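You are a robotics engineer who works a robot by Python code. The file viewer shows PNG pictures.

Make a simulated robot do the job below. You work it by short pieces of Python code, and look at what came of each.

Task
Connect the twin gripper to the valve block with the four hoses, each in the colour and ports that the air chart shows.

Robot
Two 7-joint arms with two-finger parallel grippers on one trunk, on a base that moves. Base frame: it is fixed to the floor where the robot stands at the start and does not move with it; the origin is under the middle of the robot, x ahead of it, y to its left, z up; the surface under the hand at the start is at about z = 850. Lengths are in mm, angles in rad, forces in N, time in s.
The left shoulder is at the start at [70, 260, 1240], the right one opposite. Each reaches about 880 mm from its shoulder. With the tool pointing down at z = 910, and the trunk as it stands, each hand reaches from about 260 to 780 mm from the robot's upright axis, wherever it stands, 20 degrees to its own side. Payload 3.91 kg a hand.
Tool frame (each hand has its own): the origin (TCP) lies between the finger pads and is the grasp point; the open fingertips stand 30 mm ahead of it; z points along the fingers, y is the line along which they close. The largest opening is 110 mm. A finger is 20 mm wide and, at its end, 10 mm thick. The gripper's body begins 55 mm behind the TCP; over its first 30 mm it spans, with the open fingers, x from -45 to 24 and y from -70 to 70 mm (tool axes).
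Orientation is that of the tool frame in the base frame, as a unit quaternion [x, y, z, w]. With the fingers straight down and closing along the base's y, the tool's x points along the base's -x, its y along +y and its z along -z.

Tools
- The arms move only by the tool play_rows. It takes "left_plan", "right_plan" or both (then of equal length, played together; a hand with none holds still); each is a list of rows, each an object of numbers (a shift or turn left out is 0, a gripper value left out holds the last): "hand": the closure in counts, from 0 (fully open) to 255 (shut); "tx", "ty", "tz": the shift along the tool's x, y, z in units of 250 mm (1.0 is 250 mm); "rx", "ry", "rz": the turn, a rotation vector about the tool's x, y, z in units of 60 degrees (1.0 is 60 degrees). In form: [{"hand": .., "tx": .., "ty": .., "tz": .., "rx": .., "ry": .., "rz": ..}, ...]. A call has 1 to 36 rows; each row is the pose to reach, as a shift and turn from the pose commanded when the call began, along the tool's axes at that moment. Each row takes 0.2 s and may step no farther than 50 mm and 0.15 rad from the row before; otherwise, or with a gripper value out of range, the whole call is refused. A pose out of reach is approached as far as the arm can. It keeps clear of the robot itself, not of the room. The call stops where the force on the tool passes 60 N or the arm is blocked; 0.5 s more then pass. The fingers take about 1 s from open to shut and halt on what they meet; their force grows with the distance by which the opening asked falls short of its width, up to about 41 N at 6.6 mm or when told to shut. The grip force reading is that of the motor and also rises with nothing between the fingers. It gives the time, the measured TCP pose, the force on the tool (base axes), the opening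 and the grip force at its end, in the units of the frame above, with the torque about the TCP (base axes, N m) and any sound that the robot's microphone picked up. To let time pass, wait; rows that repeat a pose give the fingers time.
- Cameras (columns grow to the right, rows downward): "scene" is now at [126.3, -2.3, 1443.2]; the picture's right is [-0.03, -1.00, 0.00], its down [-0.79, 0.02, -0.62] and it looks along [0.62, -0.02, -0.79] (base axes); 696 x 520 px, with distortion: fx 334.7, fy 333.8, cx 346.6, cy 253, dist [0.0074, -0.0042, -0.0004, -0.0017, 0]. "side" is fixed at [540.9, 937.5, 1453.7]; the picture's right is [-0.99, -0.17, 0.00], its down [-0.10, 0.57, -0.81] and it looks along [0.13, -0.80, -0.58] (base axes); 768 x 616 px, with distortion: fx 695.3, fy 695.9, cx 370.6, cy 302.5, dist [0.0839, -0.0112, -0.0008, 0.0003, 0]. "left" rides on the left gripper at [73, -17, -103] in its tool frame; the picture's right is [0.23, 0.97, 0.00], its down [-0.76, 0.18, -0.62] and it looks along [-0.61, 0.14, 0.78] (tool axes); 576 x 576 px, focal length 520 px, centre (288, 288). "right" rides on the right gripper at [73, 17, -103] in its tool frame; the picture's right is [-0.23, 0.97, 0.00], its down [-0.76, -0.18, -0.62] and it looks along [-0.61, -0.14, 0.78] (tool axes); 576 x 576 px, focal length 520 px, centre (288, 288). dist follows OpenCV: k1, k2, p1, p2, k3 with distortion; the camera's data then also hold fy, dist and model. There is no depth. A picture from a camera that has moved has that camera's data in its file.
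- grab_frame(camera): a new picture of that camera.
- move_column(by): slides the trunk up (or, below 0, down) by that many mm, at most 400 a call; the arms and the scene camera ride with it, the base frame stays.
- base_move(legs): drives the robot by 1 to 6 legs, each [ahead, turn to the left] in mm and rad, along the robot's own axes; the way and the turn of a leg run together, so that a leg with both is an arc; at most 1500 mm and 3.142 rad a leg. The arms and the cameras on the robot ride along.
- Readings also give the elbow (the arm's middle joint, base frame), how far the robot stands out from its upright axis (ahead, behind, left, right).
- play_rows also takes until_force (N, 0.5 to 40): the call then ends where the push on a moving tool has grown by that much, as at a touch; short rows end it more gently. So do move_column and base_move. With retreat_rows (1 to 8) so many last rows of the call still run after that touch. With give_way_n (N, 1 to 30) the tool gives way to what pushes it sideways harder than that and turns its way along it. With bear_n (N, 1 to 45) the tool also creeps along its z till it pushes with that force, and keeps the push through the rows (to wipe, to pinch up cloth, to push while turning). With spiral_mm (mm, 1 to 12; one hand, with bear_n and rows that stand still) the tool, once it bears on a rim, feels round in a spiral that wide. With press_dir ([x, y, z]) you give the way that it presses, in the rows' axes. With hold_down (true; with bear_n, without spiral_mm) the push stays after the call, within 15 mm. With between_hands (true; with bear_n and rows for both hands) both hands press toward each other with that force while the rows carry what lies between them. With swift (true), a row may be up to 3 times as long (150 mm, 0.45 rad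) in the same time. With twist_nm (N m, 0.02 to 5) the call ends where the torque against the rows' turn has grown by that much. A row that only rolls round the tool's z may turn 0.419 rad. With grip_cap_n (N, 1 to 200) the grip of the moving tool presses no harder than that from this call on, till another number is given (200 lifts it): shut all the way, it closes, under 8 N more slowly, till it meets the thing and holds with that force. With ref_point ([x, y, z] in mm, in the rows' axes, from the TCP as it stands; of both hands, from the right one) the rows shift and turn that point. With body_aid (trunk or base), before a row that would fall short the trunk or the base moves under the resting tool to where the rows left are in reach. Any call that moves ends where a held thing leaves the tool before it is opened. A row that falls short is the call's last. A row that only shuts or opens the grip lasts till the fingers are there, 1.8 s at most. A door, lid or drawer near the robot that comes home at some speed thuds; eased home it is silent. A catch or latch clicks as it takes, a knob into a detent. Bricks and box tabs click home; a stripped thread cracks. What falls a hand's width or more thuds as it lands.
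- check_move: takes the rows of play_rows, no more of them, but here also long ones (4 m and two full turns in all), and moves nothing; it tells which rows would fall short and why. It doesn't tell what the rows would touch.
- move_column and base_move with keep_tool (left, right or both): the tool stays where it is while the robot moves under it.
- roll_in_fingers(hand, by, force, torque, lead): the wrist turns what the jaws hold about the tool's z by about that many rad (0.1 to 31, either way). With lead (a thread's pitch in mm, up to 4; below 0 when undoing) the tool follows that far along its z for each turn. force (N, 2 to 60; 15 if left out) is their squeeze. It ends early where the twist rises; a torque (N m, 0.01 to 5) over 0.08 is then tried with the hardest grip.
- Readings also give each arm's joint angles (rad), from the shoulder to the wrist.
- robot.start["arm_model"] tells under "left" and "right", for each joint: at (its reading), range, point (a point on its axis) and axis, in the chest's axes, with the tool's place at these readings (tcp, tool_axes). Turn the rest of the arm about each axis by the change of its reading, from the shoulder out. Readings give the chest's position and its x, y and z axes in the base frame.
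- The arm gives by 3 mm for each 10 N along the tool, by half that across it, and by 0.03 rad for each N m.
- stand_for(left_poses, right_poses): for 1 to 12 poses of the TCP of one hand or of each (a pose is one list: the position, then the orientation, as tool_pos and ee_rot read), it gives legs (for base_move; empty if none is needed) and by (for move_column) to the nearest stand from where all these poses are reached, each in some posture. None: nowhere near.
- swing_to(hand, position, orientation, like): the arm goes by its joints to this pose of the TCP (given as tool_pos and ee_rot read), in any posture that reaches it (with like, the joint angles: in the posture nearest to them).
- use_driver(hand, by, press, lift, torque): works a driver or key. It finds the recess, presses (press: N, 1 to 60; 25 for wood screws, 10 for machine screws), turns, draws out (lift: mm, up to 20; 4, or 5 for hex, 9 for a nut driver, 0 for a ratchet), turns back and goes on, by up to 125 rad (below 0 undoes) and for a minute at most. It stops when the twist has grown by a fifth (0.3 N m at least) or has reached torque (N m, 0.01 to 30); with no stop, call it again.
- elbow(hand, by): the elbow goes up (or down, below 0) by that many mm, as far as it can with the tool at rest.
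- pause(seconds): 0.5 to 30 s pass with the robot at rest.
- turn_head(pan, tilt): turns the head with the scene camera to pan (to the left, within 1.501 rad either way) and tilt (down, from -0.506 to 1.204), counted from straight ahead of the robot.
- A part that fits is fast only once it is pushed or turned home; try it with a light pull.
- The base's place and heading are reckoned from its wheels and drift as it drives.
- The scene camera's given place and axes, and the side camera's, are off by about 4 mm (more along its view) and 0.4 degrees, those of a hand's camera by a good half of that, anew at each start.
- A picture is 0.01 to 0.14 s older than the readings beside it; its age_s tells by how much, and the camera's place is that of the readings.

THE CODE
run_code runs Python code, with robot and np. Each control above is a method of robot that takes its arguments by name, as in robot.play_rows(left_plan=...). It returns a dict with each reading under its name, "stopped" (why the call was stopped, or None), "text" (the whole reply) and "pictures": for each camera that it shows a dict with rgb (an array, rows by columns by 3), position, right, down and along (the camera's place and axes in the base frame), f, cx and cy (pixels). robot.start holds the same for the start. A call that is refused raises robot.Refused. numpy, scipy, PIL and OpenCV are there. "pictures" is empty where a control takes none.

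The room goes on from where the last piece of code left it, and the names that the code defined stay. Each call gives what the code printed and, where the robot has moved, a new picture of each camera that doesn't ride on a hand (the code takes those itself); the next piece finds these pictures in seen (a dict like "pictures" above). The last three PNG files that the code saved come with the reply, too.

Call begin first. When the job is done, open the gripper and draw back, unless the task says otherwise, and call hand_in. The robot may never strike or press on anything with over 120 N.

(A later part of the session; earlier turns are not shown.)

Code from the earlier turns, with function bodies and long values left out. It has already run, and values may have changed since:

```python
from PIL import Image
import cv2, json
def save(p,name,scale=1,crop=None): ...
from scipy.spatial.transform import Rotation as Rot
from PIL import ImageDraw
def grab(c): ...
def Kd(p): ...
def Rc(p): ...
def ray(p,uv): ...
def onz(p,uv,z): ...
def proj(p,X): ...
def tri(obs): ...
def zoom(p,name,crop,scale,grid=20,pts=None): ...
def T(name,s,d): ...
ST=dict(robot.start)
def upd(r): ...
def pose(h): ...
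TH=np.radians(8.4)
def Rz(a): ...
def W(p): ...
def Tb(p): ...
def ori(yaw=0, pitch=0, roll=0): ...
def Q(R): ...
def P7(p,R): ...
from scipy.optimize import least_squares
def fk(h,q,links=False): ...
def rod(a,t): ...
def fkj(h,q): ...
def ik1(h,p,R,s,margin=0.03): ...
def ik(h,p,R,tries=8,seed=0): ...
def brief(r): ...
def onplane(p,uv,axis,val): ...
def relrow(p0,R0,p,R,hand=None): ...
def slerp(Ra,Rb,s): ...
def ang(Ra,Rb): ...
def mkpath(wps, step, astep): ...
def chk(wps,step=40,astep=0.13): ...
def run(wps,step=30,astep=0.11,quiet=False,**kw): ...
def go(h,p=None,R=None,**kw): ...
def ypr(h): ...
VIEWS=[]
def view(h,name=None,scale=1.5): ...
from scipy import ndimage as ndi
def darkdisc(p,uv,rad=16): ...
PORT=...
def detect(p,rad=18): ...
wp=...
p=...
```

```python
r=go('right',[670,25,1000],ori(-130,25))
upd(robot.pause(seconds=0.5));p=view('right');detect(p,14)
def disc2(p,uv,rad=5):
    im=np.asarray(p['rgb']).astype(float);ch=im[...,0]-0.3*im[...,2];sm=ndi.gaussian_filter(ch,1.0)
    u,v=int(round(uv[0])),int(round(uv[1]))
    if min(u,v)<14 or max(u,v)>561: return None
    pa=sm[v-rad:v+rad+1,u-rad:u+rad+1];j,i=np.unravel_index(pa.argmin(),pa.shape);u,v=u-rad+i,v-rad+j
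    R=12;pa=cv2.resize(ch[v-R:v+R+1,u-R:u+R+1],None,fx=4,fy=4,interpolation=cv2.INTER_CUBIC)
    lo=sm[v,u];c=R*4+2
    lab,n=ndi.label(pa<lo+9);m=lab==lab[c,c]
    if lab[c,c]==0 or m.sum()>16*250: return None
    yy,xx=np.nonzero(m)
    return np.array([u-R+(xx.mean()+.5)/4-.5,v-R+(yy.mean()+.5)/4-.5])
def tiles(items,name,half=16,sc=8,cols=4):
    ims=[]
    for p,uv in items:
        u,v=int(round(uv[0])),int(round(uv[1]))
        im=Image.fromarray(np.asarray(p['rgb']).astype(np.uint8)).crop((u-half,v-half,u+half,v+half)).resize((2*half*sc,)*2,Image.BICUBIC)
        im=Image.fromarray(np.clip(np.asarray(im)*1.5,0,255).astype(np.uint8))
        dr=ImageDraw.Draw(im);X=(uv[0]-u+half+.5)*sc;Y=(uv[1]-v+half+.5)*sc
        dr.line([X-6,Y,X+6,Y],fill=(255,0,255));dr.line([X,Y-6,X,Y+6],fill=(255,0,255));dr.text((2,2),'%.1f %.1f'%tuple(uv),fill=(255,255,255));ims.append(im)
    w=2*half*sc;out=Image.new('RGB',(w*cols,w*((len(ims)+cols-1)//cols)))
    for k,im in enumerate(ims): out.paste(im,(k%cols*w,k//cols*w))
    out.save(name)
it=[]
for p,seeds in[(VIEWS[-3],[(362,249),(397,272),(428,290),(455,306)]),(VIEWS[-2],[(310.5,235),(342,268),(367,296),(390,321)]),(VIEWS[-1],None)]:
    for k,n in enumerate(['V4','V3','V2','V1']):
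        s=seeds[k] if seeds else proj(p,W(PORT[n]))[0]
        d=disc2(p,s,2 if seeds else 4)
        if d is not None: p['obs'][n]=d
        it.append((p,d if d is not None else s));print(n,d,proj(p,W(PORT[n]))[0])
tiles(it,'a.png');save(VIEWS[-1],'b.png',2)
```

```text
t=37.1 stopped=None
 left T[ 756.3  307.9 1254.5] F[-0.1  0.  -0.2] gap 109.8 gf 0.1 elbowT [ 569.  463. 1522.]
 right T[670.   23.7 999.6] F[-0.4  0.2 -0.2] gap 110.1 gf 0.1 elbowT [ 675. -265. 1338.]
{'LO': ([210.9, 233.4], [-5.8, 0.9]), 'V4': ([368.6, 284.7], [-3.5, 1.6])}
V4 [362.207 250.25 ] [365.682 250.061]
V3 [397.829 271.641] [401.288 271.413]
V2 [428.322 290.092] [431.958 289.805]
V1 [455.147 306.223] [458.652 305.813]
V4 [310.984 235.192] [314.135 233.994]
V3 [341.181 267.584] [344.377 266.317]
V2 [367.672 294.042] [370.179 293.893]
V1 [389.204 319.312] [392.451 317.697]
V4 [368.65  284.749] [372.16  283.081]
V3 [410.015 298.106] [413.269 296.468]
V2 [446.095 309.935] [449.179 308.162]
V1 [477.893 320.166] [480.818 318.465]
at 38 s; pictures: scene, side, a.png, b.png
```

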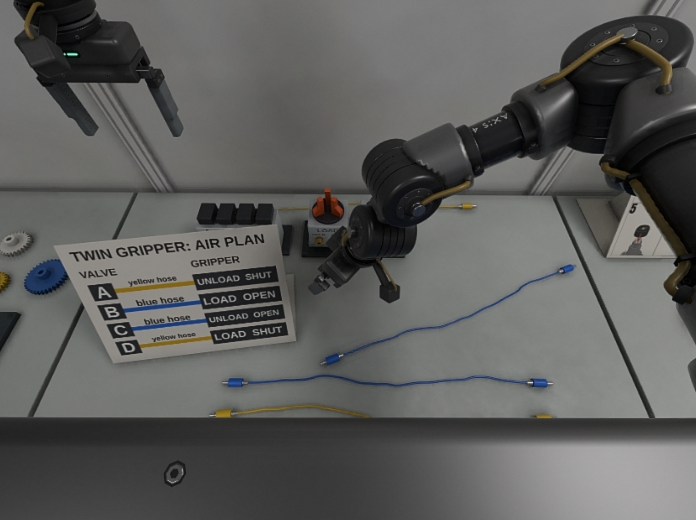

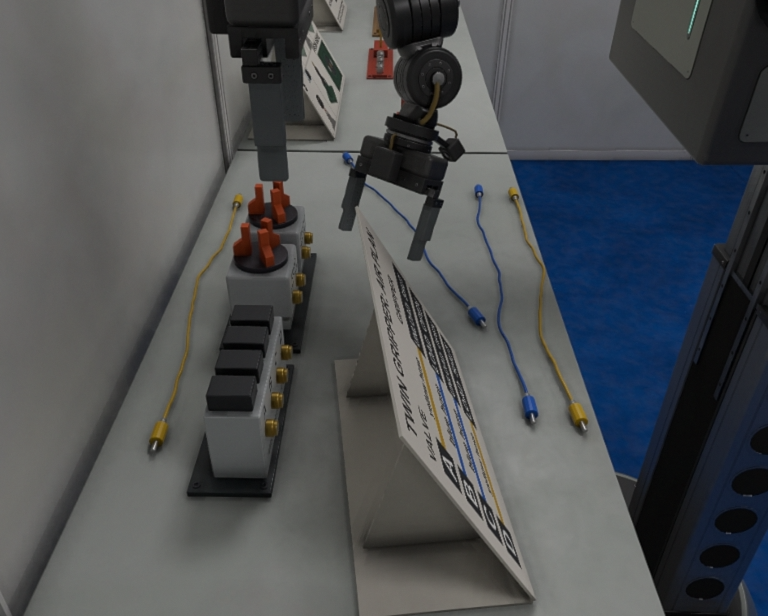

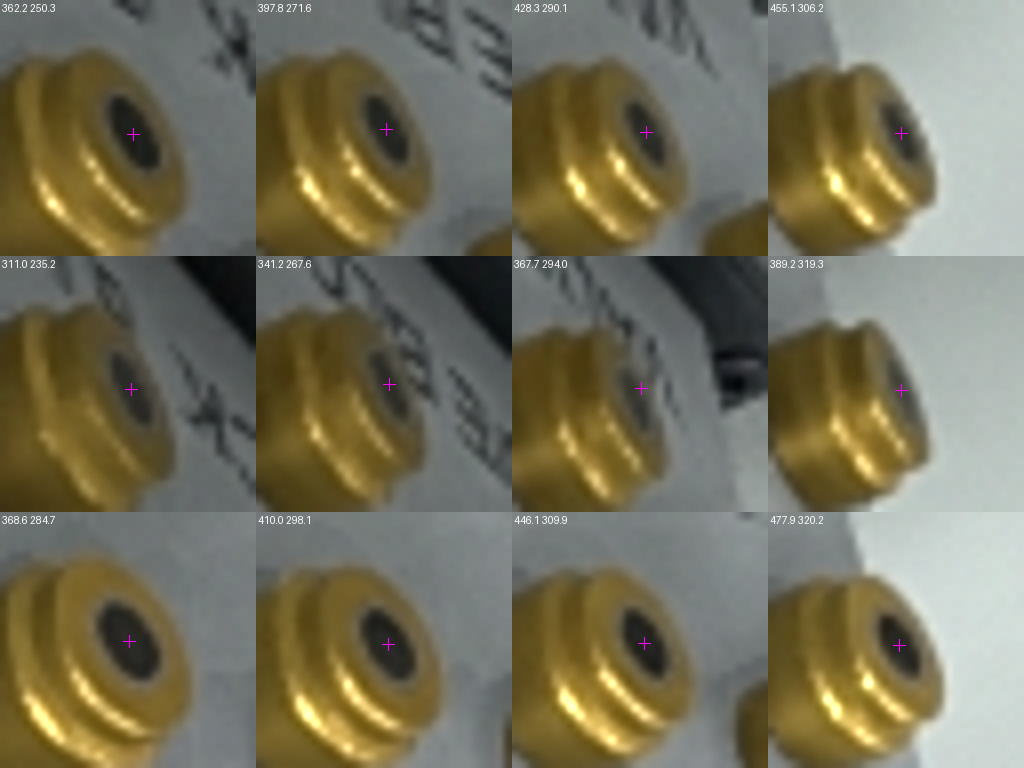

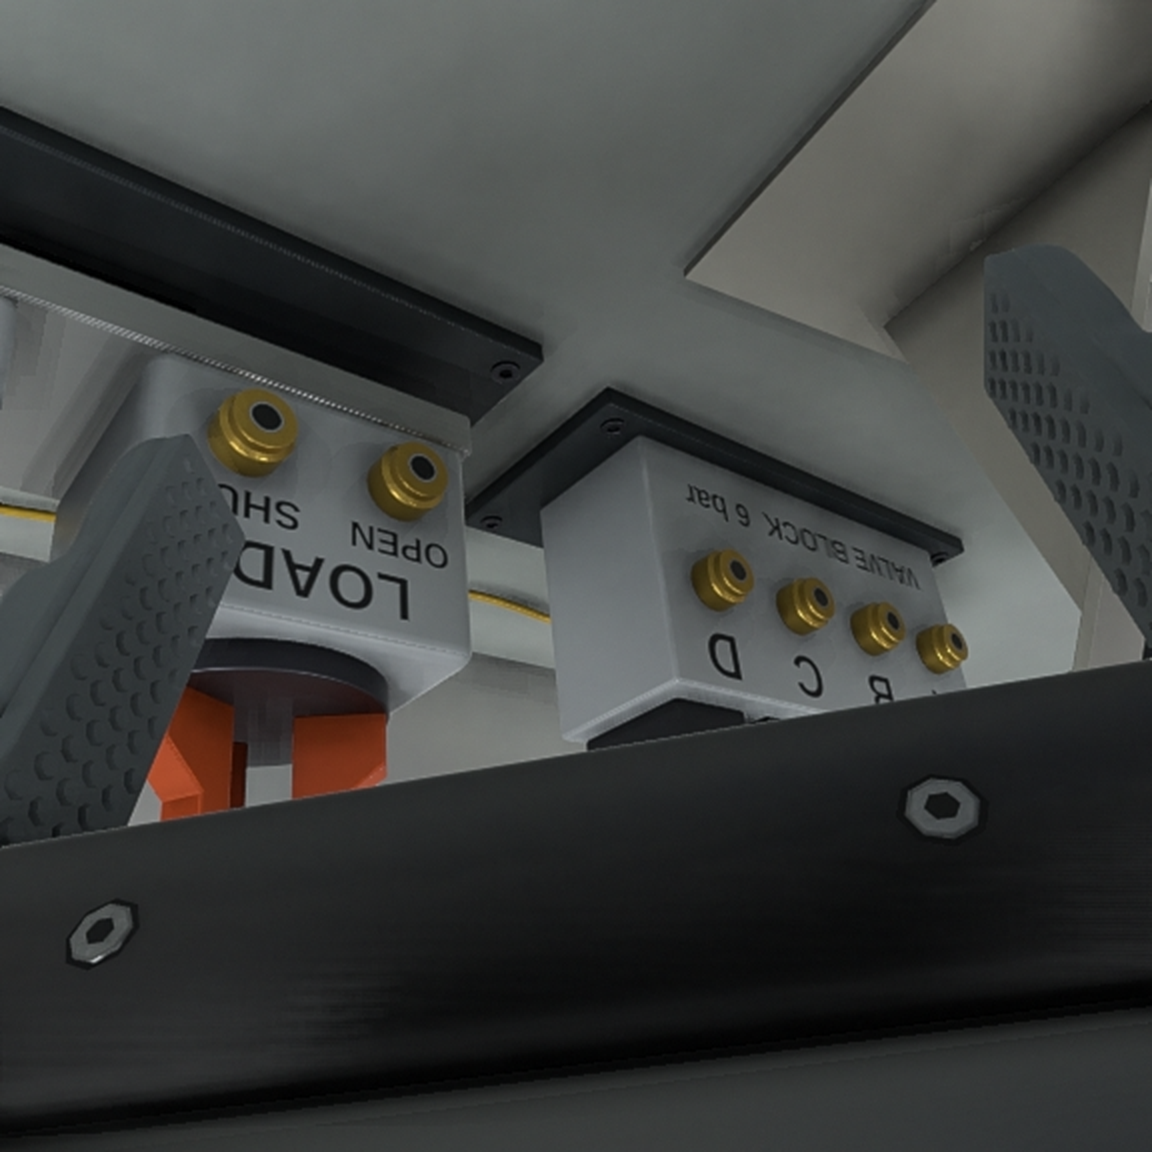

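```python
d=disc2(VIEWS[-1],(133,208),2);VIEWS[-1]['obs']['LS']=d
for n in('V2','V1'): VIEWS[-2]['obs'].pop(n,None)
for p in VIEWS:
    P,R=p['tcp'];print((R.T@(p['position']-P)).round(1),(R.T@p['along']).round(4),(R.T@p['right']).round(4))
CAL={'left':np.zeros(6),'right':np.zeros(6)}
def corr(p,c=None):
    c=CAL[p['hand']] if c is None else c
    R=Rc(p);U,_,Vt=np.linalg.svd(R);R=U@Vt
    q=dict(p);q['position']=np.array(p['position'])+R.T@c[:3]
    R2=(R.T@Rot.from_rotvec(c[3:]).as_matrix()).T
    q['right'],q['down'],q['along']=R2
    return q
def pj(p,X):
    Xc=Rc(p)@(X-p['position']);return np.array([p['cx']+p['f']*Xc[0]/Xc[2],p['cy']+p['f']*Xc[1]/Xc[2]])
def bundle(views,sig=0.4,pv=None):
    names=list(PORT);nv=len(views)
    def f(x):
        cal={'left':x[:6],'right':x[6:12]};X=x[12:36].reshape(8,3);res=[]
        for k,p in enumerate(views):
            q=corr(p,cal[p['hand']])
            if pv: q['position']=q['position']+x[36+3*k:39+3*k]
            for n,uv in p['obs'].items(): res+=list((pj(q,W(X[names.index(n)]))-uv)/sig)
        pr=np.r_[x[:3]/2,x[3:6]/0.004,x[6:9]/2,x[9:12]/0.004,(X-np.array([PORT[n] for n in names])).ravel()/20]
        return np.r_[res,pr,x[36:]/pv if pv else []]
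    x0=np.r_[np.zeros(12),np.array([PORT[n] for n in names]).ravel(),np.zeros(3*nv) if pv else []]
    r=least_squares(f,x0,x_scale='jac');x=r.x
    m=sum(len(p['obs']) for p in views)*2
    sd=np.sqrt(np.diag(np.linalg.inv(r.jac.T@r.jac)))
    print('rms px',np.sqrt(np.mean(r.fun[:m]**2))*sig,'max',np.abs(r.fun[:m]).max()*sig)
    print('left',x[:3],np.degrees(x[3:6]),'right',x[6:9],np.degrees(x[9:12]),'sd',sd[:3],sd[6:9])
    for i,n in enumerate(names): print(n,x[12+3*i:15+3*i].round(1),sd[12+3*i:15+3*i].round(1))
    if pv: print(x[36:].reshape(-1,3).round(1).tolist())
    return x
x=bundle(VIEWS);x=bundle(VIEWS,0.25,0.6)
```

```text
[  72.4   17.5 -103.1] [-0.606 -0.14   0.783] [-0.227  0.974 -0.002]
[  72.8   17.9 -103.2] [-0.607 -0.141  0.782] [-0.225  0.974  0.001]
[  73.8   16.3 -103.4] [-0.607 -0.143  0.782] [-0.229  0.973  0.001]
[  74.2   16.1 -103. ] [-0.607 -0.145  0.781] [-0.229  0.974  0.003]
[  73.5   17.9 -102.9] [-0.607 -0.142  0.782] [-0.226  0.974  0.001]
[  75.1   17.6 -104.3] [-0.605 -0.142  0.783] [-0.227  0.974  0.002]
[  71.5   17.5 -103.2] [-0.605 -0.142  0.784] [-0.226  0.974  0.002]
[  71.8   16.7 -103.7] [-0.607 -0.14   0.782] [-0.228  0.974 -0.003]
[  73.4   16.4 -104.7] [-0.607 -0.14   0.782] [-0.225  0.974 -0.001]
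rms px 0.9450485315515137 max 3.009242627831412
left [0. 0. 0.] [0. 0. 0.] right [0.967 1.566 1.932] [ 0.423 -0.421  0.516] sd [2. 2. 2.] [0.6   0.62  0.368]
LO [782.9  70.4 910.6] [0.5 0.4 0.6]
LS [781.7  27.9 911.4] [0.3 0.2 0.4]
UO [780.9 -46.8 910.8] [0.3 0.3 0.4]
US [780.3 -89.3 910.4] [0.4 0.3 0.4]
V4 [783.9 187.6 911.8] [0.6 0.8 0.7]
V3 [784.5 229.5 911.6] [0.6 1.  0.8]
V2 [783.5 267.9 913.1] [1.3 2.4 1.3]
V1 [784.2 309.9 912.8] [1.4 2.9 1.4]
rms px 0.06497929422424246 max 0.14825828443872524
left [0. 0. 0.] [0. 0. 0.] right [ 0.68  -0.367  2.173] [ 0.061 -0.103  0.12 ] sd [2. 2. 2.] [0.923 1.091 1.032]
LO [782.2  71.3 910.7] [0.9 0.7 1.3]
LS [781.8  29.  910.8] [0.8 0.6 1.2]
UO [780.9 -45.6 911.1] [0.8 0.7 1.2]
US [780.6 -88.  911. ] [0.9 0.9 1.2]
V4 [783.6 190.4 910.3] [1.  1.4 1.3]
V3 [784.  232.8 910.1] [1.1 1.7 1.3]
V2 [784.2 274.7 910.2] [1.4 2.4 1.5]
V1 [784.6 317.2 910. ] [1.5 2.8 1.6]
[[0.2, -1.0, 0.8], [-0.2, -0.4, -0.3], [0.5, 0.4, 0.3], [-0.0, 0.3, 0.3], [-0.8, -0.3, -0.4], [1.1, 0.6, -0.0], [-0.5, -0.4, 0.7], [-0.0, -0.5, 0.0], [-0.2, 1.3, -1.3]]
at 38 s; pictures: none, as the robot has not moved
```

```python
CAL['right']=x[6:12].copy()
for i,n in enumerate(list(PORT)): PORT[n]=x[12+3*i:15+3*i].copy()
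Va,Vb,Vc=[corr(v) for v in VIEWS[-3:]]
def TT(n,*o):
    X,e=tri(o);print(n,Tb(X).round(1),np.round(e,1));return Tb(X)
TT('sol front top corner',(Va,(334,340)),(Vb,(278,305)))
TT('sol front top corner2',(Va,(364,351)),(Vb,(303,332)))
TT('sol rear top',(Va,(282,363)),(Vb,(216,334)))
TT('block top corner',(Va,(333,298)),(Vb,(279,271)),(Vc,(339,340)))
TT('foot corner',(Va,(352.5,95)),(Vb,(320,79)),(Vc,(342.5,138)))
TT('rib foot',(Va,(441,137)),(Vb,(395,142)),(Vc,(442,163)))
r=run({'right':[([680,-80,1050],ori(-110,5)),([740,-480,1010],ori(-70,0)),([748,-515,950],ori(-70,0))]})
wp={'left':[([720,150,1250],ori(180)),([680,0,1200],ori(180)),([680,-10,1030],ori(180))]}
chk(wp)
```

```text
sol front top corner [793.  159.1 979.1] [0.2 0.2]
sol front top corner2 [802.9 201.9 971.5] [0.1 0.1]
sol rear top [842.1 167.1 974.2] [0.2 0.2]
block top corner [795.3 166.3 949.5] [0.6 0.4 0.4]
foot corner [735.8 132.2 851.8] [0.6 0.5 0.3]
rib foot [717.6 202.9 851.4] [0.7 0.7 0.4]
t=43.2 stopped=None
 left T[ 756.3  307.8 1256.4] F[ 0.9 -0.2  0.1] gap 109.8 gf 0.2 elbowT [ 573.  467. 1524.]
 right T[ 748.7 -514.1  950.9] F[1.2 0.4 0.2] gap 110.1 gf 0.1 elbowT [ 540. -540. 1335.]
CHECK 15 left hand would fall short: row 5, 6, 7, 8, 9, 10, 11, 12, 13, 14, 15 (row 5: joint 5, 7 at its end (1 is at the shoulder); short by 11.0 mm and 0.0 rad; another posture of the arm reaches the last pose; with body_aid the robot looks for a place from which the rows are in reach)
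at 43 s; pictures: scene, side
```

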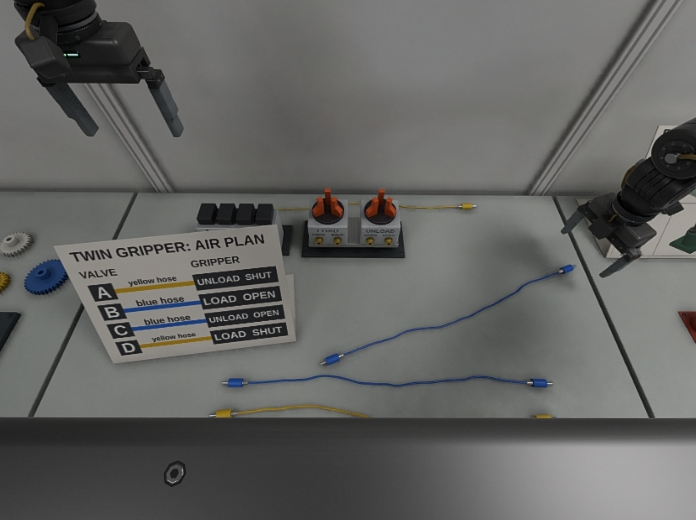

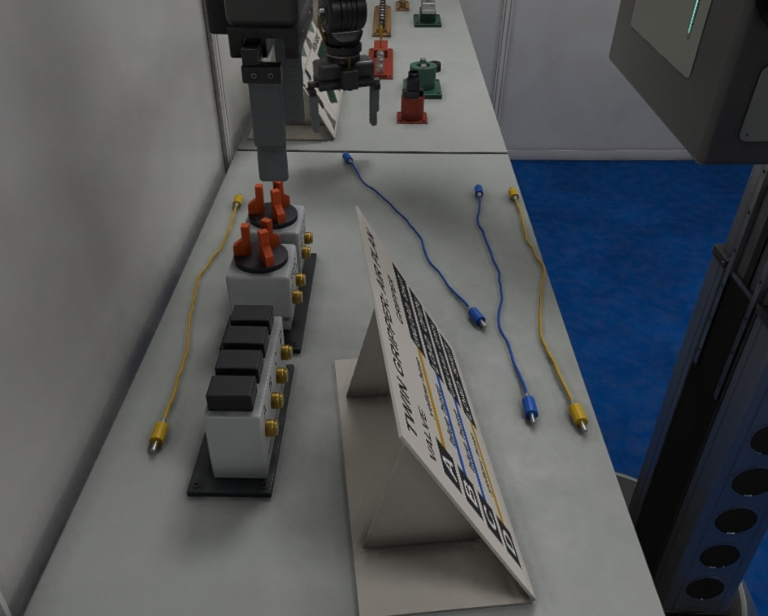

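```python
def detect(p,rad=18,prt=True):
    p['obs']={};q=corr(p)
    for n,X in PORT.items():
        if (W(X)-p['position'])@p['along']<50: continue
        uv=pj(q,W(X));d=darkdisc(p,uv,rad)
        if d is not None and np.linalg.norm(d-uv)<12: p['obs'][n]=d
    if prt: print({n:(d.round(1).tolist(),(d-pj(q,W(PORT[n]))).round(1).tolist()) for n,d in p['obs'].items()})
pR=view('right');zoom(pR,'a.png',(150,60,400,310),4)
wp={'left':[([720,150,1250],ori(140)),([680,10,1200],ori(135)),([680,10,1040],ori(135,5))]}
c=chk(wp)
if 'every row' in c['text']:
    r=run(wp);upd(robot.pause(seconds=0.5));p=view('left','b.png');detect(p,22);print(ST['left_joint angles'])
```

```text
CHECK 14 every row is in reach
t=47.9 stopped=None
 left T[ 679.7    9.5 1039.9] F[ 0.8 -0.2  0. ] gap 109.8 gf 0.1 elbowT [ 675.  231. 1416.]
 right T[ 748.8 -514.2  950.5] F[-0.1 -0.1 -0.1] gap 110.1 gf 0.1 elbowT [ 543. -538. 1334.]
{'LO': ([501.5, 186.8], [-6.2, 1.8]), 'LS': ([421.9, 222.0], [-4.7, 1.1]), 'UO': ([301.3, 275.2], [-2.7, 0.2]), 'US': ([242.0, 301.4], [-1.9, -0.2])}
[1.813, -0.017, -2.03, 1.843, -1.025, 0.042, 2.63]
at 48 s; pictures: scene, side, a.png, b.png
```

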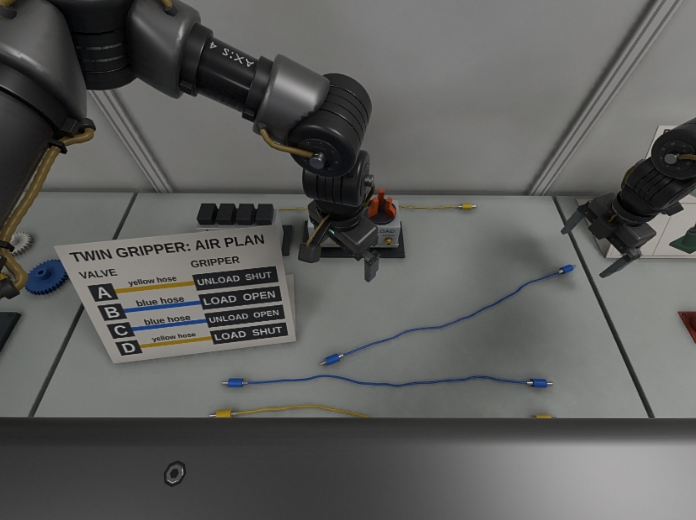

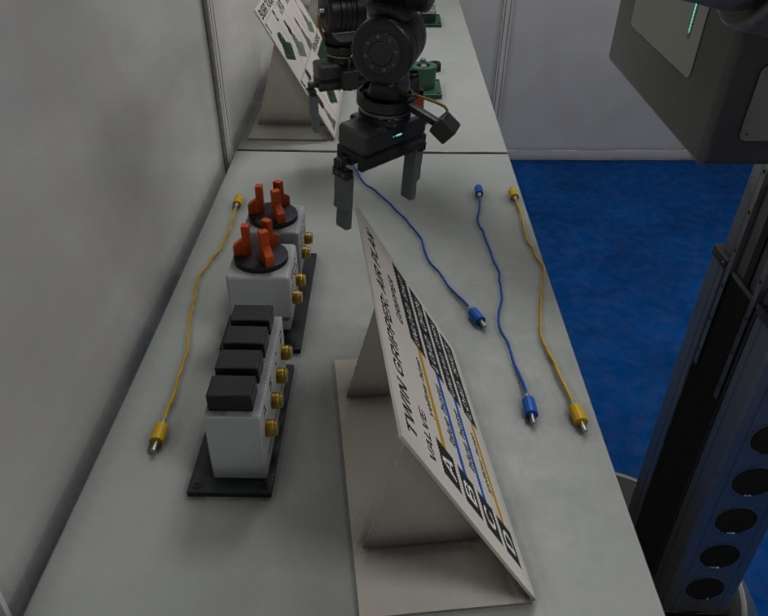

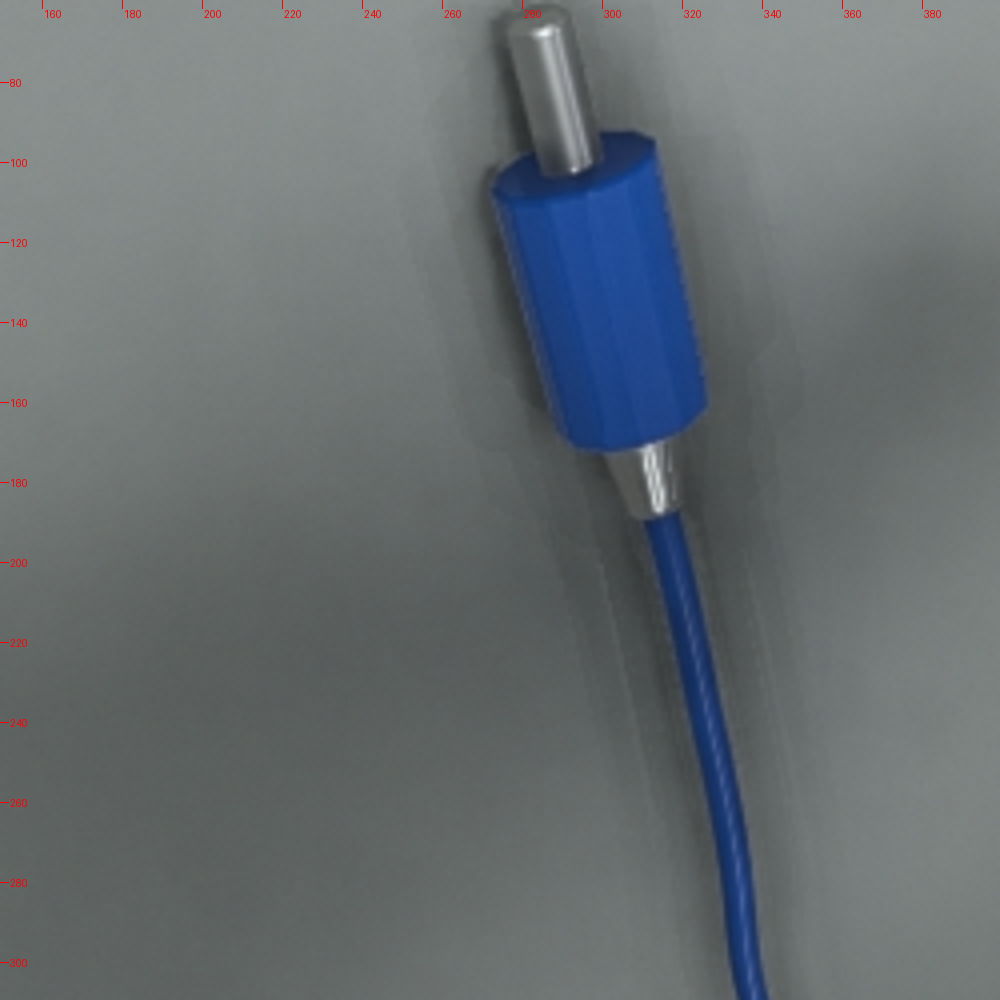

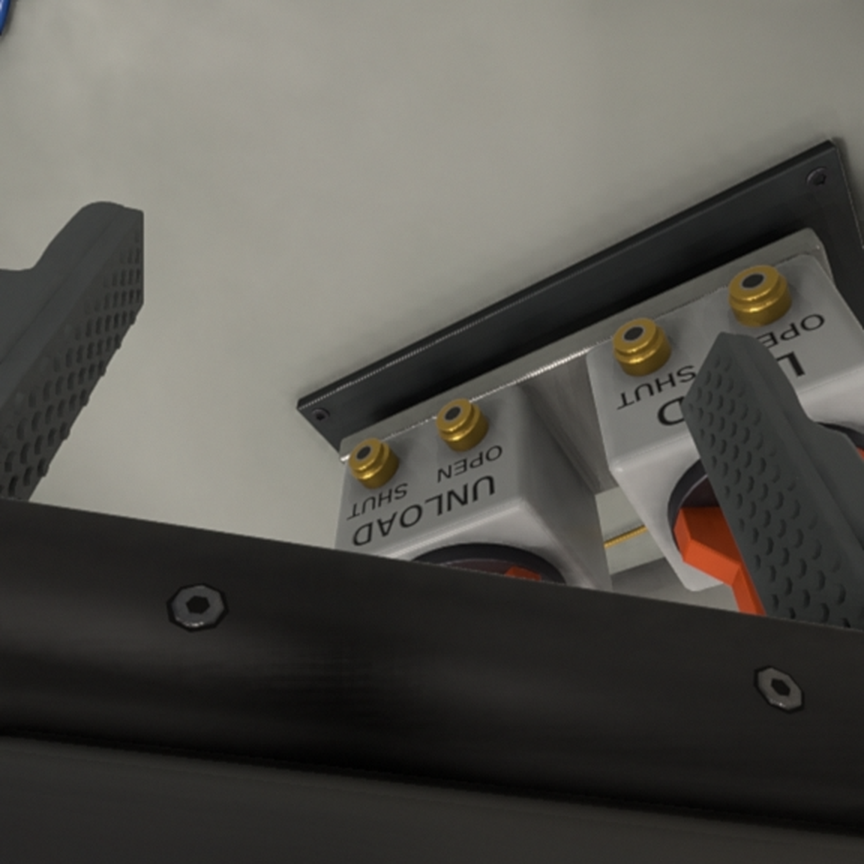

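```python
for pos,R in[([660,0,1000],ori(155,15)),([690,-10,1000],ori(120,10)),([660,-20,1050],ori(150,0,12)),([690,10,1020],ori(110,0,-15)),([670,-10,990],ori(150,5,-10)),([700,-20,1050],ori(100,0,-5))]:
    wp={'left':[(pos,R)]}
    if 'every row' not in chk(wp)['text']: continue
    r=run(wp,quiet=True)
    if r['bad']:break
    upd(robot.pause(seconds=0.5));p=view('left');detect(p,22)
x=bundle([v for v in VIEWS if v.get('obs')],0.15,0.7)
```

```text
CHECK 4 every row is in reach
{'LS': ([402.1, 278.5], [-3.0, 0.5]), 'UO': ([263.5, 288.4], [-0.6, 0.3]), 'US': ([191.2, 293.6], [0.6, 0.3])}
CHECK 5 every row is in reach
{'UO': ([376.8, 263.0], [-6.7, 2.7]), 'US': ([314.9, 301.6], [-5.0, 1.9])}
CHECK 5 every row is in reach
{'UO': ([350.6, 318.6], [-1.0, 0.6]), 'US': ([284.3, 325.2], [-0.1, 0.5])}
CHECK 7 every row is in reach
{'LO': ([471.1, 73.2], [-5.5, 9.0]), 'LS': ([408.7, 152.4], [-3.9, 6.8]), 'UO': ([319.2, 265.9], [-2.0, 4.2]), 'US': ([277.3, 319.2], [-1.3, 3.2])}
CHECK 6 every row is in reach
{'LS': ([397.1, 293.0], [-2.2, 1.7]), 'UO': ([257.4, 336.6], [-1.1, 1.4])}
CHECK 7 every row is in reach
{'LS': ([470.7, 47.0], [-6.4, 5.7]), 'UO': ([387.2, 184.8], [-4.1, 2.6]), 'US': ([350.2, 246.0], [-3.3, 1.5])}
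rms px 0.04245604445504544 max 0.10179360390992544
left [ 0.739 -0.841 -3.043] [ 0.044 -0.097  0.077] right [ 0.41  -1.061  2.844] [ 0.036 -0.173  0.233] sd [0.687 0.988 0.83 ] [0.728 0.804 0.774]
LO [781.4  70.3 910.9] [0.7 0.6 1.1]
LS [780.8  28.2 911.1] [0.7 0.5 1.1]
UO [779.7 -45.9 911.4] [0.7 0.5 1.1]
US [779.2 -88.  911.5] [0.7 0.6 1.1]
V4 [783.  188.4 910.7] [0.8 1.1 1.1]
V3 [783.5 230.5 910.6] [0.8 1.4 1.1]
V2 [783.7 272.  910.8] [1.  1.8 1.2]
V1 [784.2 314.2 910.7] [1.1 2.1 1.3]
[[0.2, -1.1, 0.7], [-0.1, -0.5, -0.0], [0.5, 0.0, 0.4], [0.1, 0.3, 0.2], [-0.9, -0.5, -0.4], [1.0, 0.9, -0.2], [-0.8, -0.6, 0.6], [-0.4, -0.8, -0.3], [-0.0, 1.4, -1.2], [0.6, 0.2, 0.4], [-0.4, -0.3, 0.9], [0.3, 1.4, 0.0], [-0.2, -0.6, -0.1], [-0.9, 0.5, -0.4], [0.9, -0.3, -1.0], [0.1, -0.1, 0.4]]
at 62 s; pictures: scene, side
```

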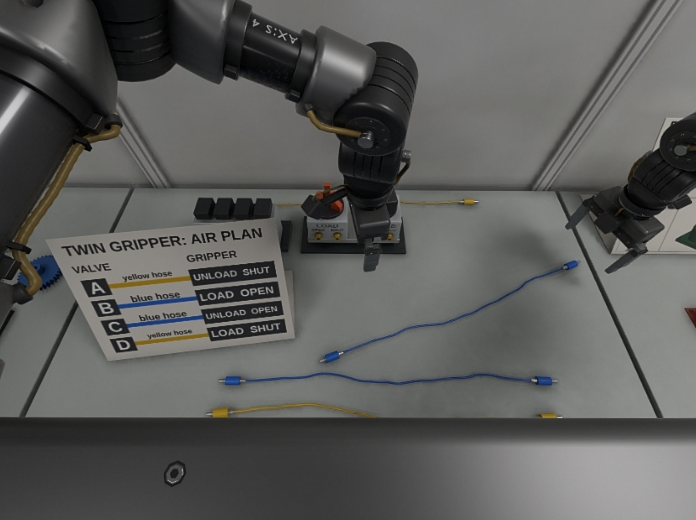

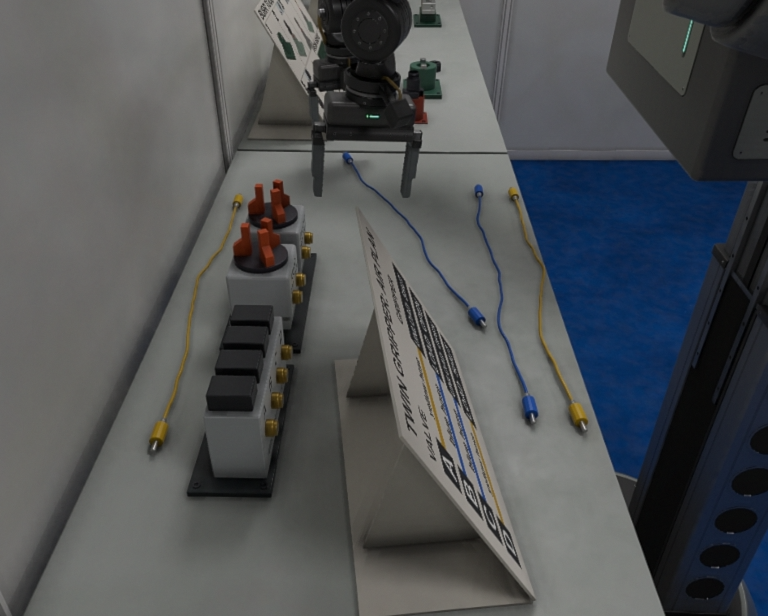

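```python
CAL['left']=x[:6].copy();CAL['right']=x[6:12].copy()
PORT=dict(LO=[781.4,70.3,911.2],LS=[780.8,28.2,911.2],UO=[779.7,-45.9,911.3],US=[779.2,-88,911.3],V4=[783,188.4,911],V3=[783.5,230.4,911],V2=[783.9,272.4,911],V1=[784.4,314.4,911])
PORT={k:np.array(v,float) for k,v in PORT.items()}
PYAW=-0.7
def cnt(mm): return float(np.clip(255*(1-mm/110.),0,255))
def grip(d,n=5,**kw):
    r=robot.play_rows(**{h+'_plan':[{'hand':cnt(v)}]*n for h,v in d.items()},**kw);return brief(r)
grip({'left':45,'right':45},2)
wp={'left':[([560,0,1040],ori(95,5)),([460,150,1000],ori(90,10)),([437,237,940],ori(90,10))],
    'right':[([650,-480,1000],ori(-80,0)),([480,-400,1000],ori(-90,-10)),([425,-354,940],ori(-90,-10))]}
c=chk(wp)
wp2={h:wp[h]+[([wp[h][-1][0][0],wp[h][-1][0][1],880],wp[h][-1][1])] for h in wp};c=chk(wp2)
```

```text
t=63.5 stopped=None
 left T[ 699.6  -20.1 1051.1] F[-0.3  0.8 -0.6] gap 45.3 gf 0.1 elbowT [ 661.  193. 1410.]
 right T[ 747.4 -515.2  951.1] F[ 0.6  0.5 -0.5] gap 45.3 gf 0.0 elbowT [ 540. -542. 1332.]
CHECK 12 left hand would fall short: row 7, 8, 9, 10, 11, 12 (row 7: joint 4 at its end (1 is at the shoulder); short by 10.0 mm and 0.0 rad; the last pose is in reach with the trunk moved by 50.0 mm; with body_aid the robot looks for a place from which the rows are in reach)
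right hand would fall short: row 9, 10, 11, 12 (row 9: joint 3, 4 at its end (1 is at the shoulder); short by 38.0 mm and 0.052 rad; the last pose is in reach with the trunk moved by 50.0 mm; with body_aid the robot looks for a place from which the rows are in reach)
CHECK 14 left hand would fall short: row 7, 8, 9, 10, 11, 12, 13, 14 (row 7: joint 4 at its end (1 is at the shoulder); short by 10.0 mm and 0.0 rad; another posture of the arm reaches the last pose; with body_aid the robot looks for a place from which the rows are in reach)
right hand would fall short: row 9, 10, 11, 12, 13, 14 (row 9: joint 3, 4 at its end (1 is at the shoulder); short by 38.0 mm and 0.052 rad; another posture of the arm reaches the last pose; with body_aid the robot looks for a place from which the rows are in reach)
at 63 s; pictures: scene, side
```

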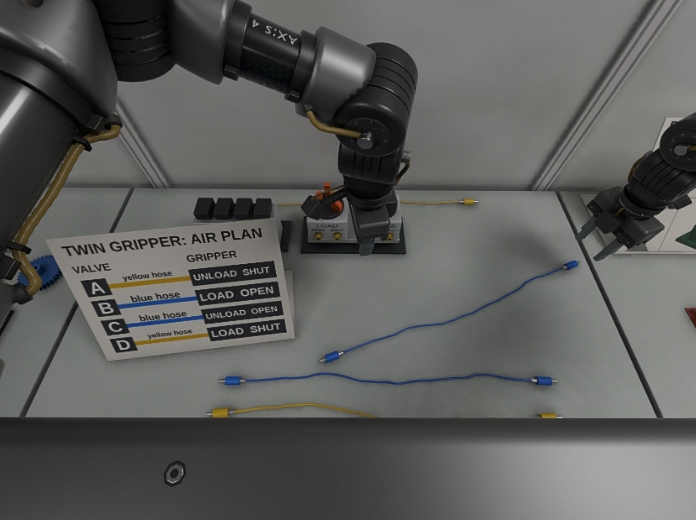

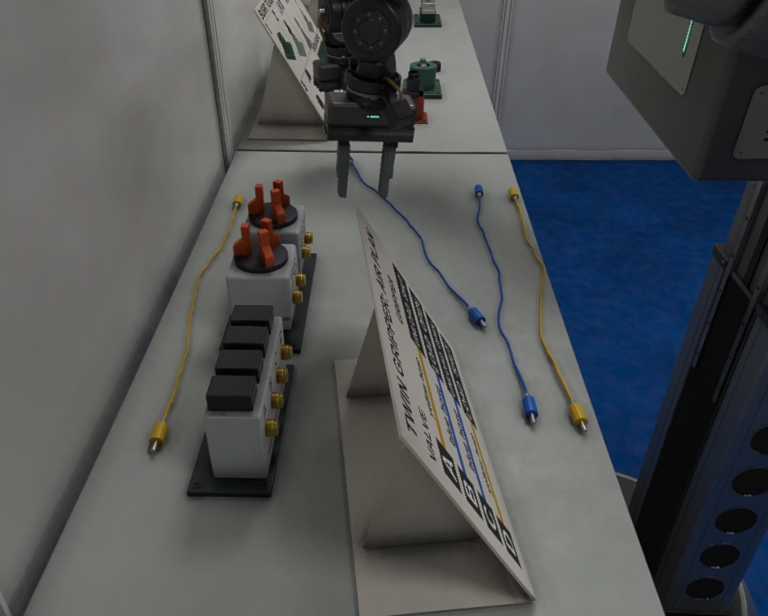

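```python
print(ST['trunk travel left (down, up)'],ST['chest position'])
r=brief(robot.move_column(by=min(100,ST['trunk travel left (down, up)'][1]-8)));print(r['chest position'],r['trunk travel left (down, up)'])
wp={'left':[([560,0,1020],ori(95,5)),([480,130,960],ori(90,10)),([437,237,935],ori(90,10))],
    'right':[([650,-480,1000],ori(-80,0)),([500,-400,960],ori(-90,-10)),([425,-354,935],ori(-90,-10))]}
wp2={h:wp[h]+[([wp[h][-1][0][0],wp[h][-1][0][1],880],wp[h][-1][1])] for h in wp};c=chk(wp2)
```

```text
[-832.0, 108.0] [227.5, 44.6, 1320.2]
t=65.3 stopped=None
 left T[ 699.8  -21.3 1148.8] F[-0.5  0.5 -0.4] gap 45.3 gf 0.1 elbowT [ 663.  192. 1514.]
 right T[ 748.5 -514.8 1049.6] F[-0.  -1.4 -1.1] gap 45.3 gf 0.0 elbowT [ 541. -539. 1433.]
[228.2, 44.5, 1422.3] [-932.0, 8.0]
CHECK 15 every row is in reach
at 65 s; pictures: scene, side
```

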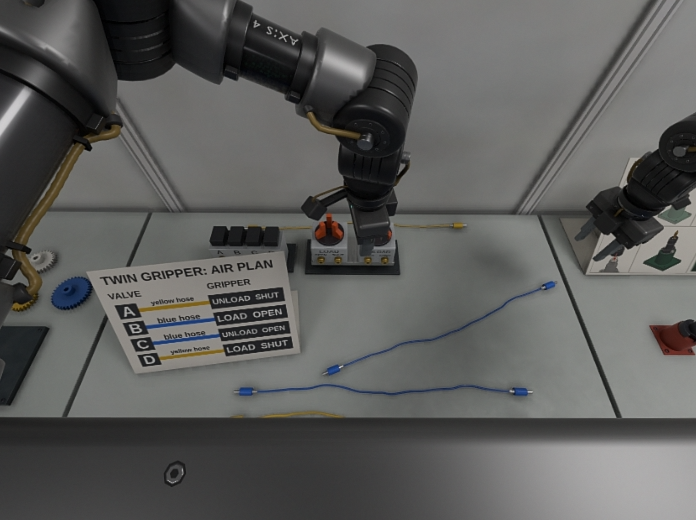

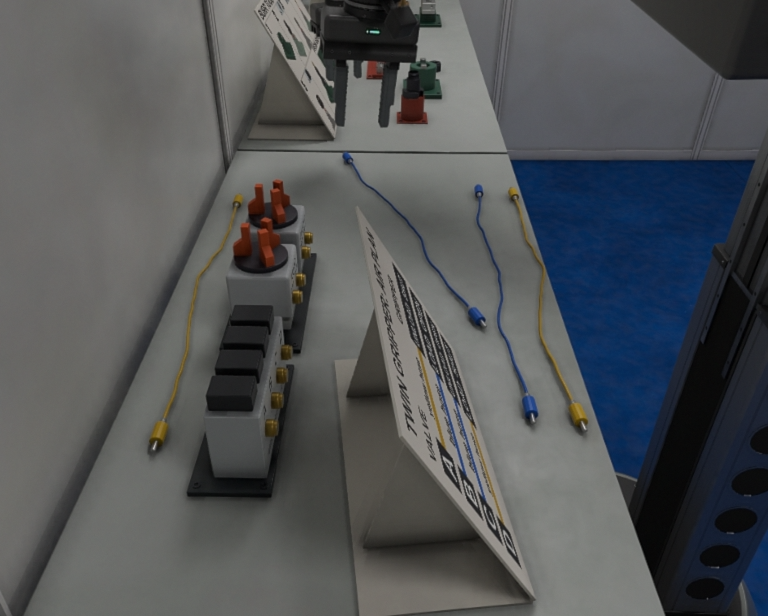

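```python
r=run({h:wp[h][:2] for h in wp})
if not r['bad']:
    r=run({h:wp[h][2:] for h in wp})
upd(robot.pause(seconds=0.5))
def two(name='m.png'):
    a=view('left');b=view('right')
    Image.fromarray(np.hstack([a['rgb'],b['rgb']]).astype(np.uint8)).resize((1728,864),Image.LANCZOS).save(name);return a,b
pL,pR=two();print(ST['left_joint angles'],ST['right_joint angles'])
```

```text
t=69.1 stopped=None
 left T[479.  131.4 960.7] F[-0.2  0.2 -0.2] gap 45.3 gf 0.1 elbowT [ 653.  339. 1290.]
 right T[ 501.4 -400.9  961.3] F[-0.3 -0.1 -0.2] gap 45.3 gf 0.1 elbowT [ 491. -568. 1339.]
t=71.2 stopped=None
 left T[439.6 236.1 934.5] F[-0.9  0.  -1.5] gap 45.3 gf 0.1 elbowT [ 548.  508. 1258.]
 right T[ 422.2 -351.9  935.3] F[-0.2  0.6 -0.2] gap 45.3 gf 0.1 elbowT [ 527. -518. 1276.]
[1.026, 0.749, -2.154, 2.346, -0.791, -0.904, 1.248] [1.075, 0.836, -2.238, 2.34, -1.208, -0.955, 1.524]
at 72 s; pictures: scene, side, m.png
```

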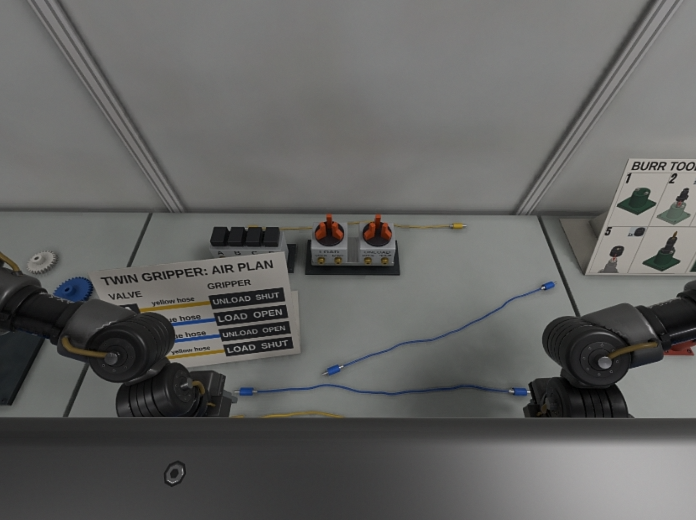

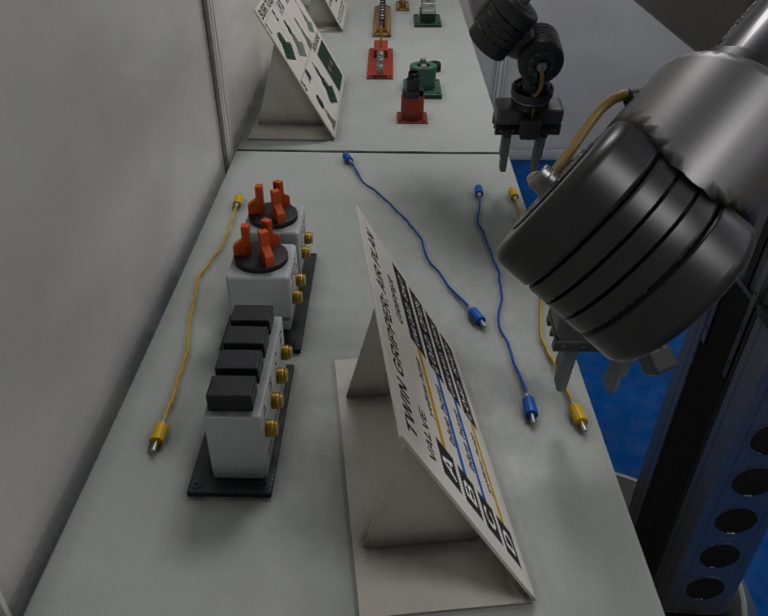

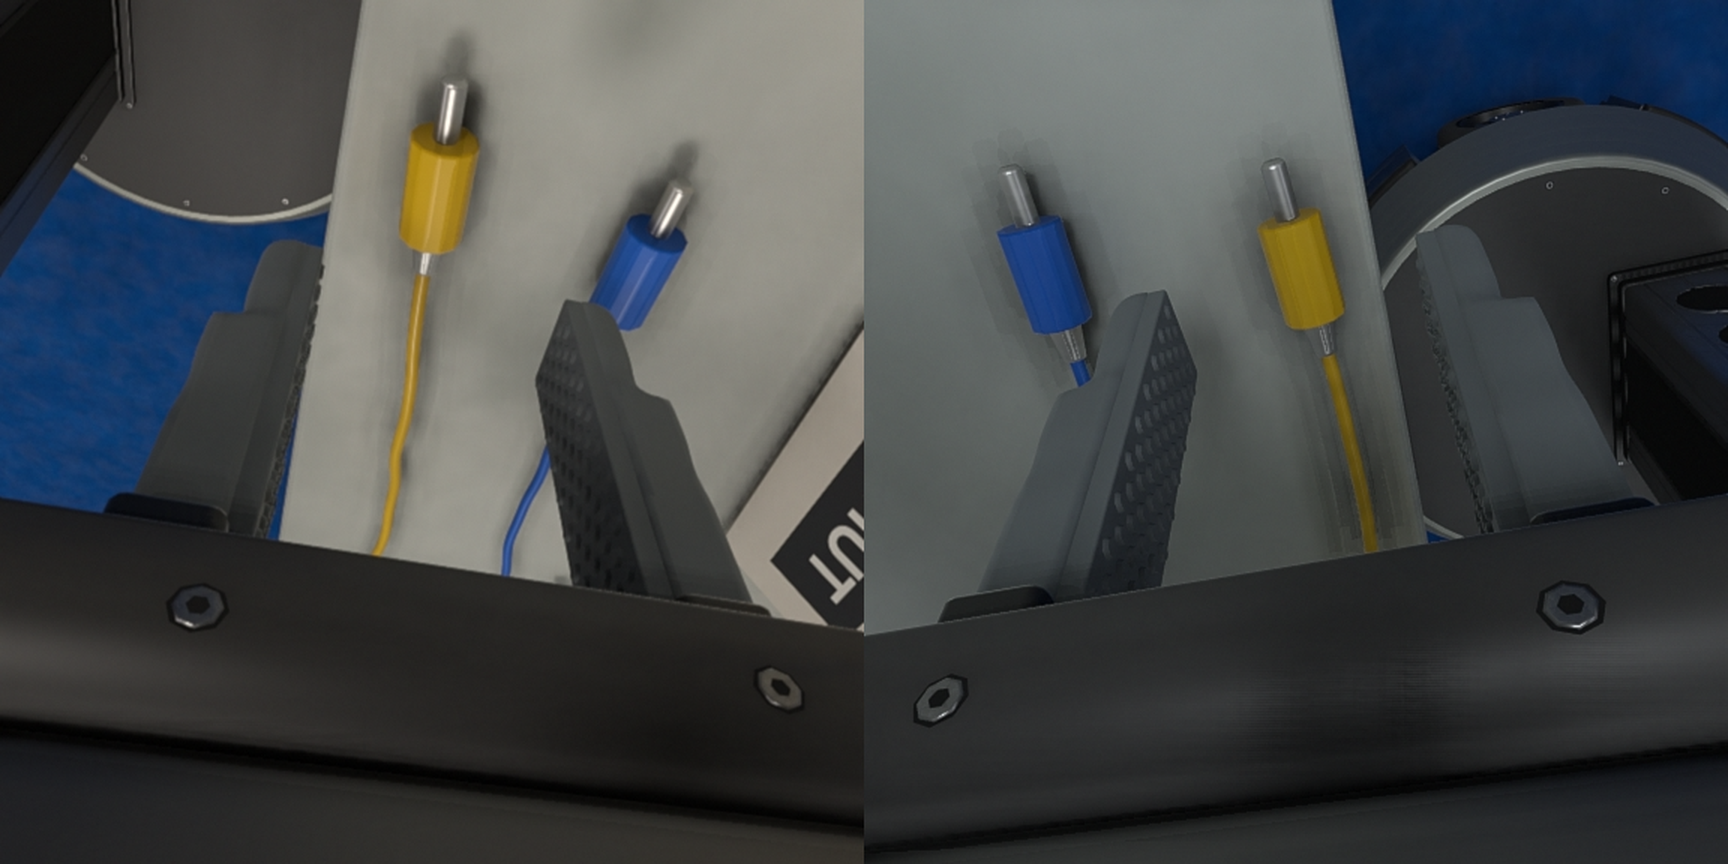

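```python
def cmask(p,col):
    im=np.asarray(p['rgb']).astype(float);R,G,B=im[...,0],im[...,1],im[...,2]
    s=(np.minimum(R,G*1.25)-B)/(R+B+20) if col=='y' else (B-R)/(R+B+20)
    return s
def hull_of(p,col,uv,th=None,k=13):
    s=cv2.resize(cmask(p,col).astype(np.float32),None,fx=3,fy=3,interpolation=cv2.INTER_LINEAR)
    m=(s>(th or (0.36 if col=='y' else 0.27))).astype(np.uint8)
    op=cv2.morphologyEx(m,cv2.MORPH_OPEN,cv2.getStructuringElement(cv2.MORPH_ELLIPSE,(k*3,k*3)))
    lab,n=ndi.label(op);cs=ndi.center_of_mass(op,lab,range(1,n+1))
    i=np.argmin([np.hypot(c[1]/3-uv[0],c[0]/3-uv[1]) for c in cs])+1
    mm=ndi.binary_dilation(lab==i,iterations=9)&(m>0)
    yy,xx=np.nonzero(mm);pts=np.c_[(xx+.5)/3-.5,(yy+.5)/3-.5]
    return cv2.convexHull(pts.astype(np.float32))[:,0]
PL=dict(r=8.3,L=28.,rt=3.,Lt=16.)
def circ(c,a,r,n=24):
    e1=np.cross(a,[0.1,0.2,1.]);e1/=np.linalg.norm(e1);e2=np.cross(a,e1);t=np.arange(n)*2*np.pi/n
    return c+r*(np.outer(np.cos(t),e1)+np.outer(np.sin(t),e2))
def pjs(p,X):
    Xc=(X-p['position'])@Rc(p).T;return np.c_[p['cx']+p['f']*Xc[:,0]/Xc[:,2],p['cy']+p['f']*Xc[:,1]/Xc[:,2]]
DIRS=np.array([[np.cos(t),np.sin(t)] for t in np.arange(48)*2*np.pi/48])
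def axis(yaw,el=0):
    y=np.radians(yaw)+TH;e=np.radians(el);return np.array([np.cos(y)*np.cos(e),np.sin(y)*np.cos(e),np.sin(e)])
def fitplug(obs,c0,yaw0,z=None,size=False):
    def unpack(x): return W([x[0],x[1],x[2] if z is None else z]),axis(x[3]),(x[4] if size else PL['r']),(x[5] if size else PL['L'])
    def f(x):
        c,a,r,L=unpack(x);X=np.vstack([circ(c+a*L/2,a,r,48),circ(c-a*L/2,a,r,48)]);res=[]
        for q,h in obs: res+=list((pjs(q,X)@DIRS.T).max(0)-(h@DIRS.T).max(0))
        return np.r_[res,1e-3*(x-x0)]
    x0=np.array([*c0,yaw0,PL['r'],PL['L']],float)
    r=least_squares(f,x0,loss='soft_l1');x=r.x
    if z is not None:x[2]=z
    print('plug',x.round(2),'rms',np.sqrt(np.mean(r.fun**2)).round(2));return x
def overlay(q,c,a,half=75,sc=5):
    uv=pjs(q,np.array([c+a*6]))[0];u,v=int(uv[0]),int(uv[1])
    im=Image.fromarray(np.asarray(q['rgb']).astype(np.uint8)).crop((u-half,v-half,u+half,v+half)).resize((2*half*sc,)*2,Image.BICUBIC);dr=ImageDraw.Draw(im)
    for cc,r in[(c+a*PL['L']/2,PL['r']),(c-a*PL['L']/2,PL['r']),(c+a*PL['L']/2,PL['rt']),(c+a*(PL['L']/2+PL['Lt']),PL['rt'])]:
        P=(pjs(q,circ(cc,a,r,32))-[u-half,v-half]+.5)*sc
        dr.line([tuple(t) for t in np.vstack([P,P[:1]])],fill=(255,0,255))
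    for t in range((u-half)//20*20+20,u+half,20): X=(t+.5-u+half)*sc;dr.line([X,0,X,8],fill=(255,0,0));dr.text((X+2,8),str(t),fill=(255,0,0))
    for t in range((v-half)//20*20+20,v+half,20): X=(t+.5-v+half)*sc;dr.line([0,X,8,X],fill=(255,0,0));dr.text((10,X-5),str(t),fill=(255,0,0))
    return im
def side_by(ims,name):
    o=Image.new('RGB',(sum(i.width for i in ims),max(i.height for i in ims)));x0=0
    for i in ims:o.paste(i,(x0,0));x0+=i.width
    o.save(name)
qL,qR=corr(pL),corr(pR)
hL=hull_of(qL,'y',(293,127));hR=hull_of(qR,'y',(291,180))
xL=fitplug([(qL,hL)],[437,237,858],90,z=858,size=True)
xR=fitplug([(qR,hR)],[425,-354,858],-90,z=858,size=True)
PL['r']=(xL[4]+xR[4])/2;PL['L']=(xL[5]+xR[5])/2
side_by([overlay(qL,W(xL[:3]),axis(xL[3])),overlay(qR,W(xR[:3]),axis(xR[3]))],'m.png')
```

```text
plug [438.16 233.07 858.    94.04   7.49  25.18] rms 0.33
plug [ 423.27 -350.55  858.    -87.14    7.36   24.71] rms 0.29
at 72 s; pictures: m.png
```

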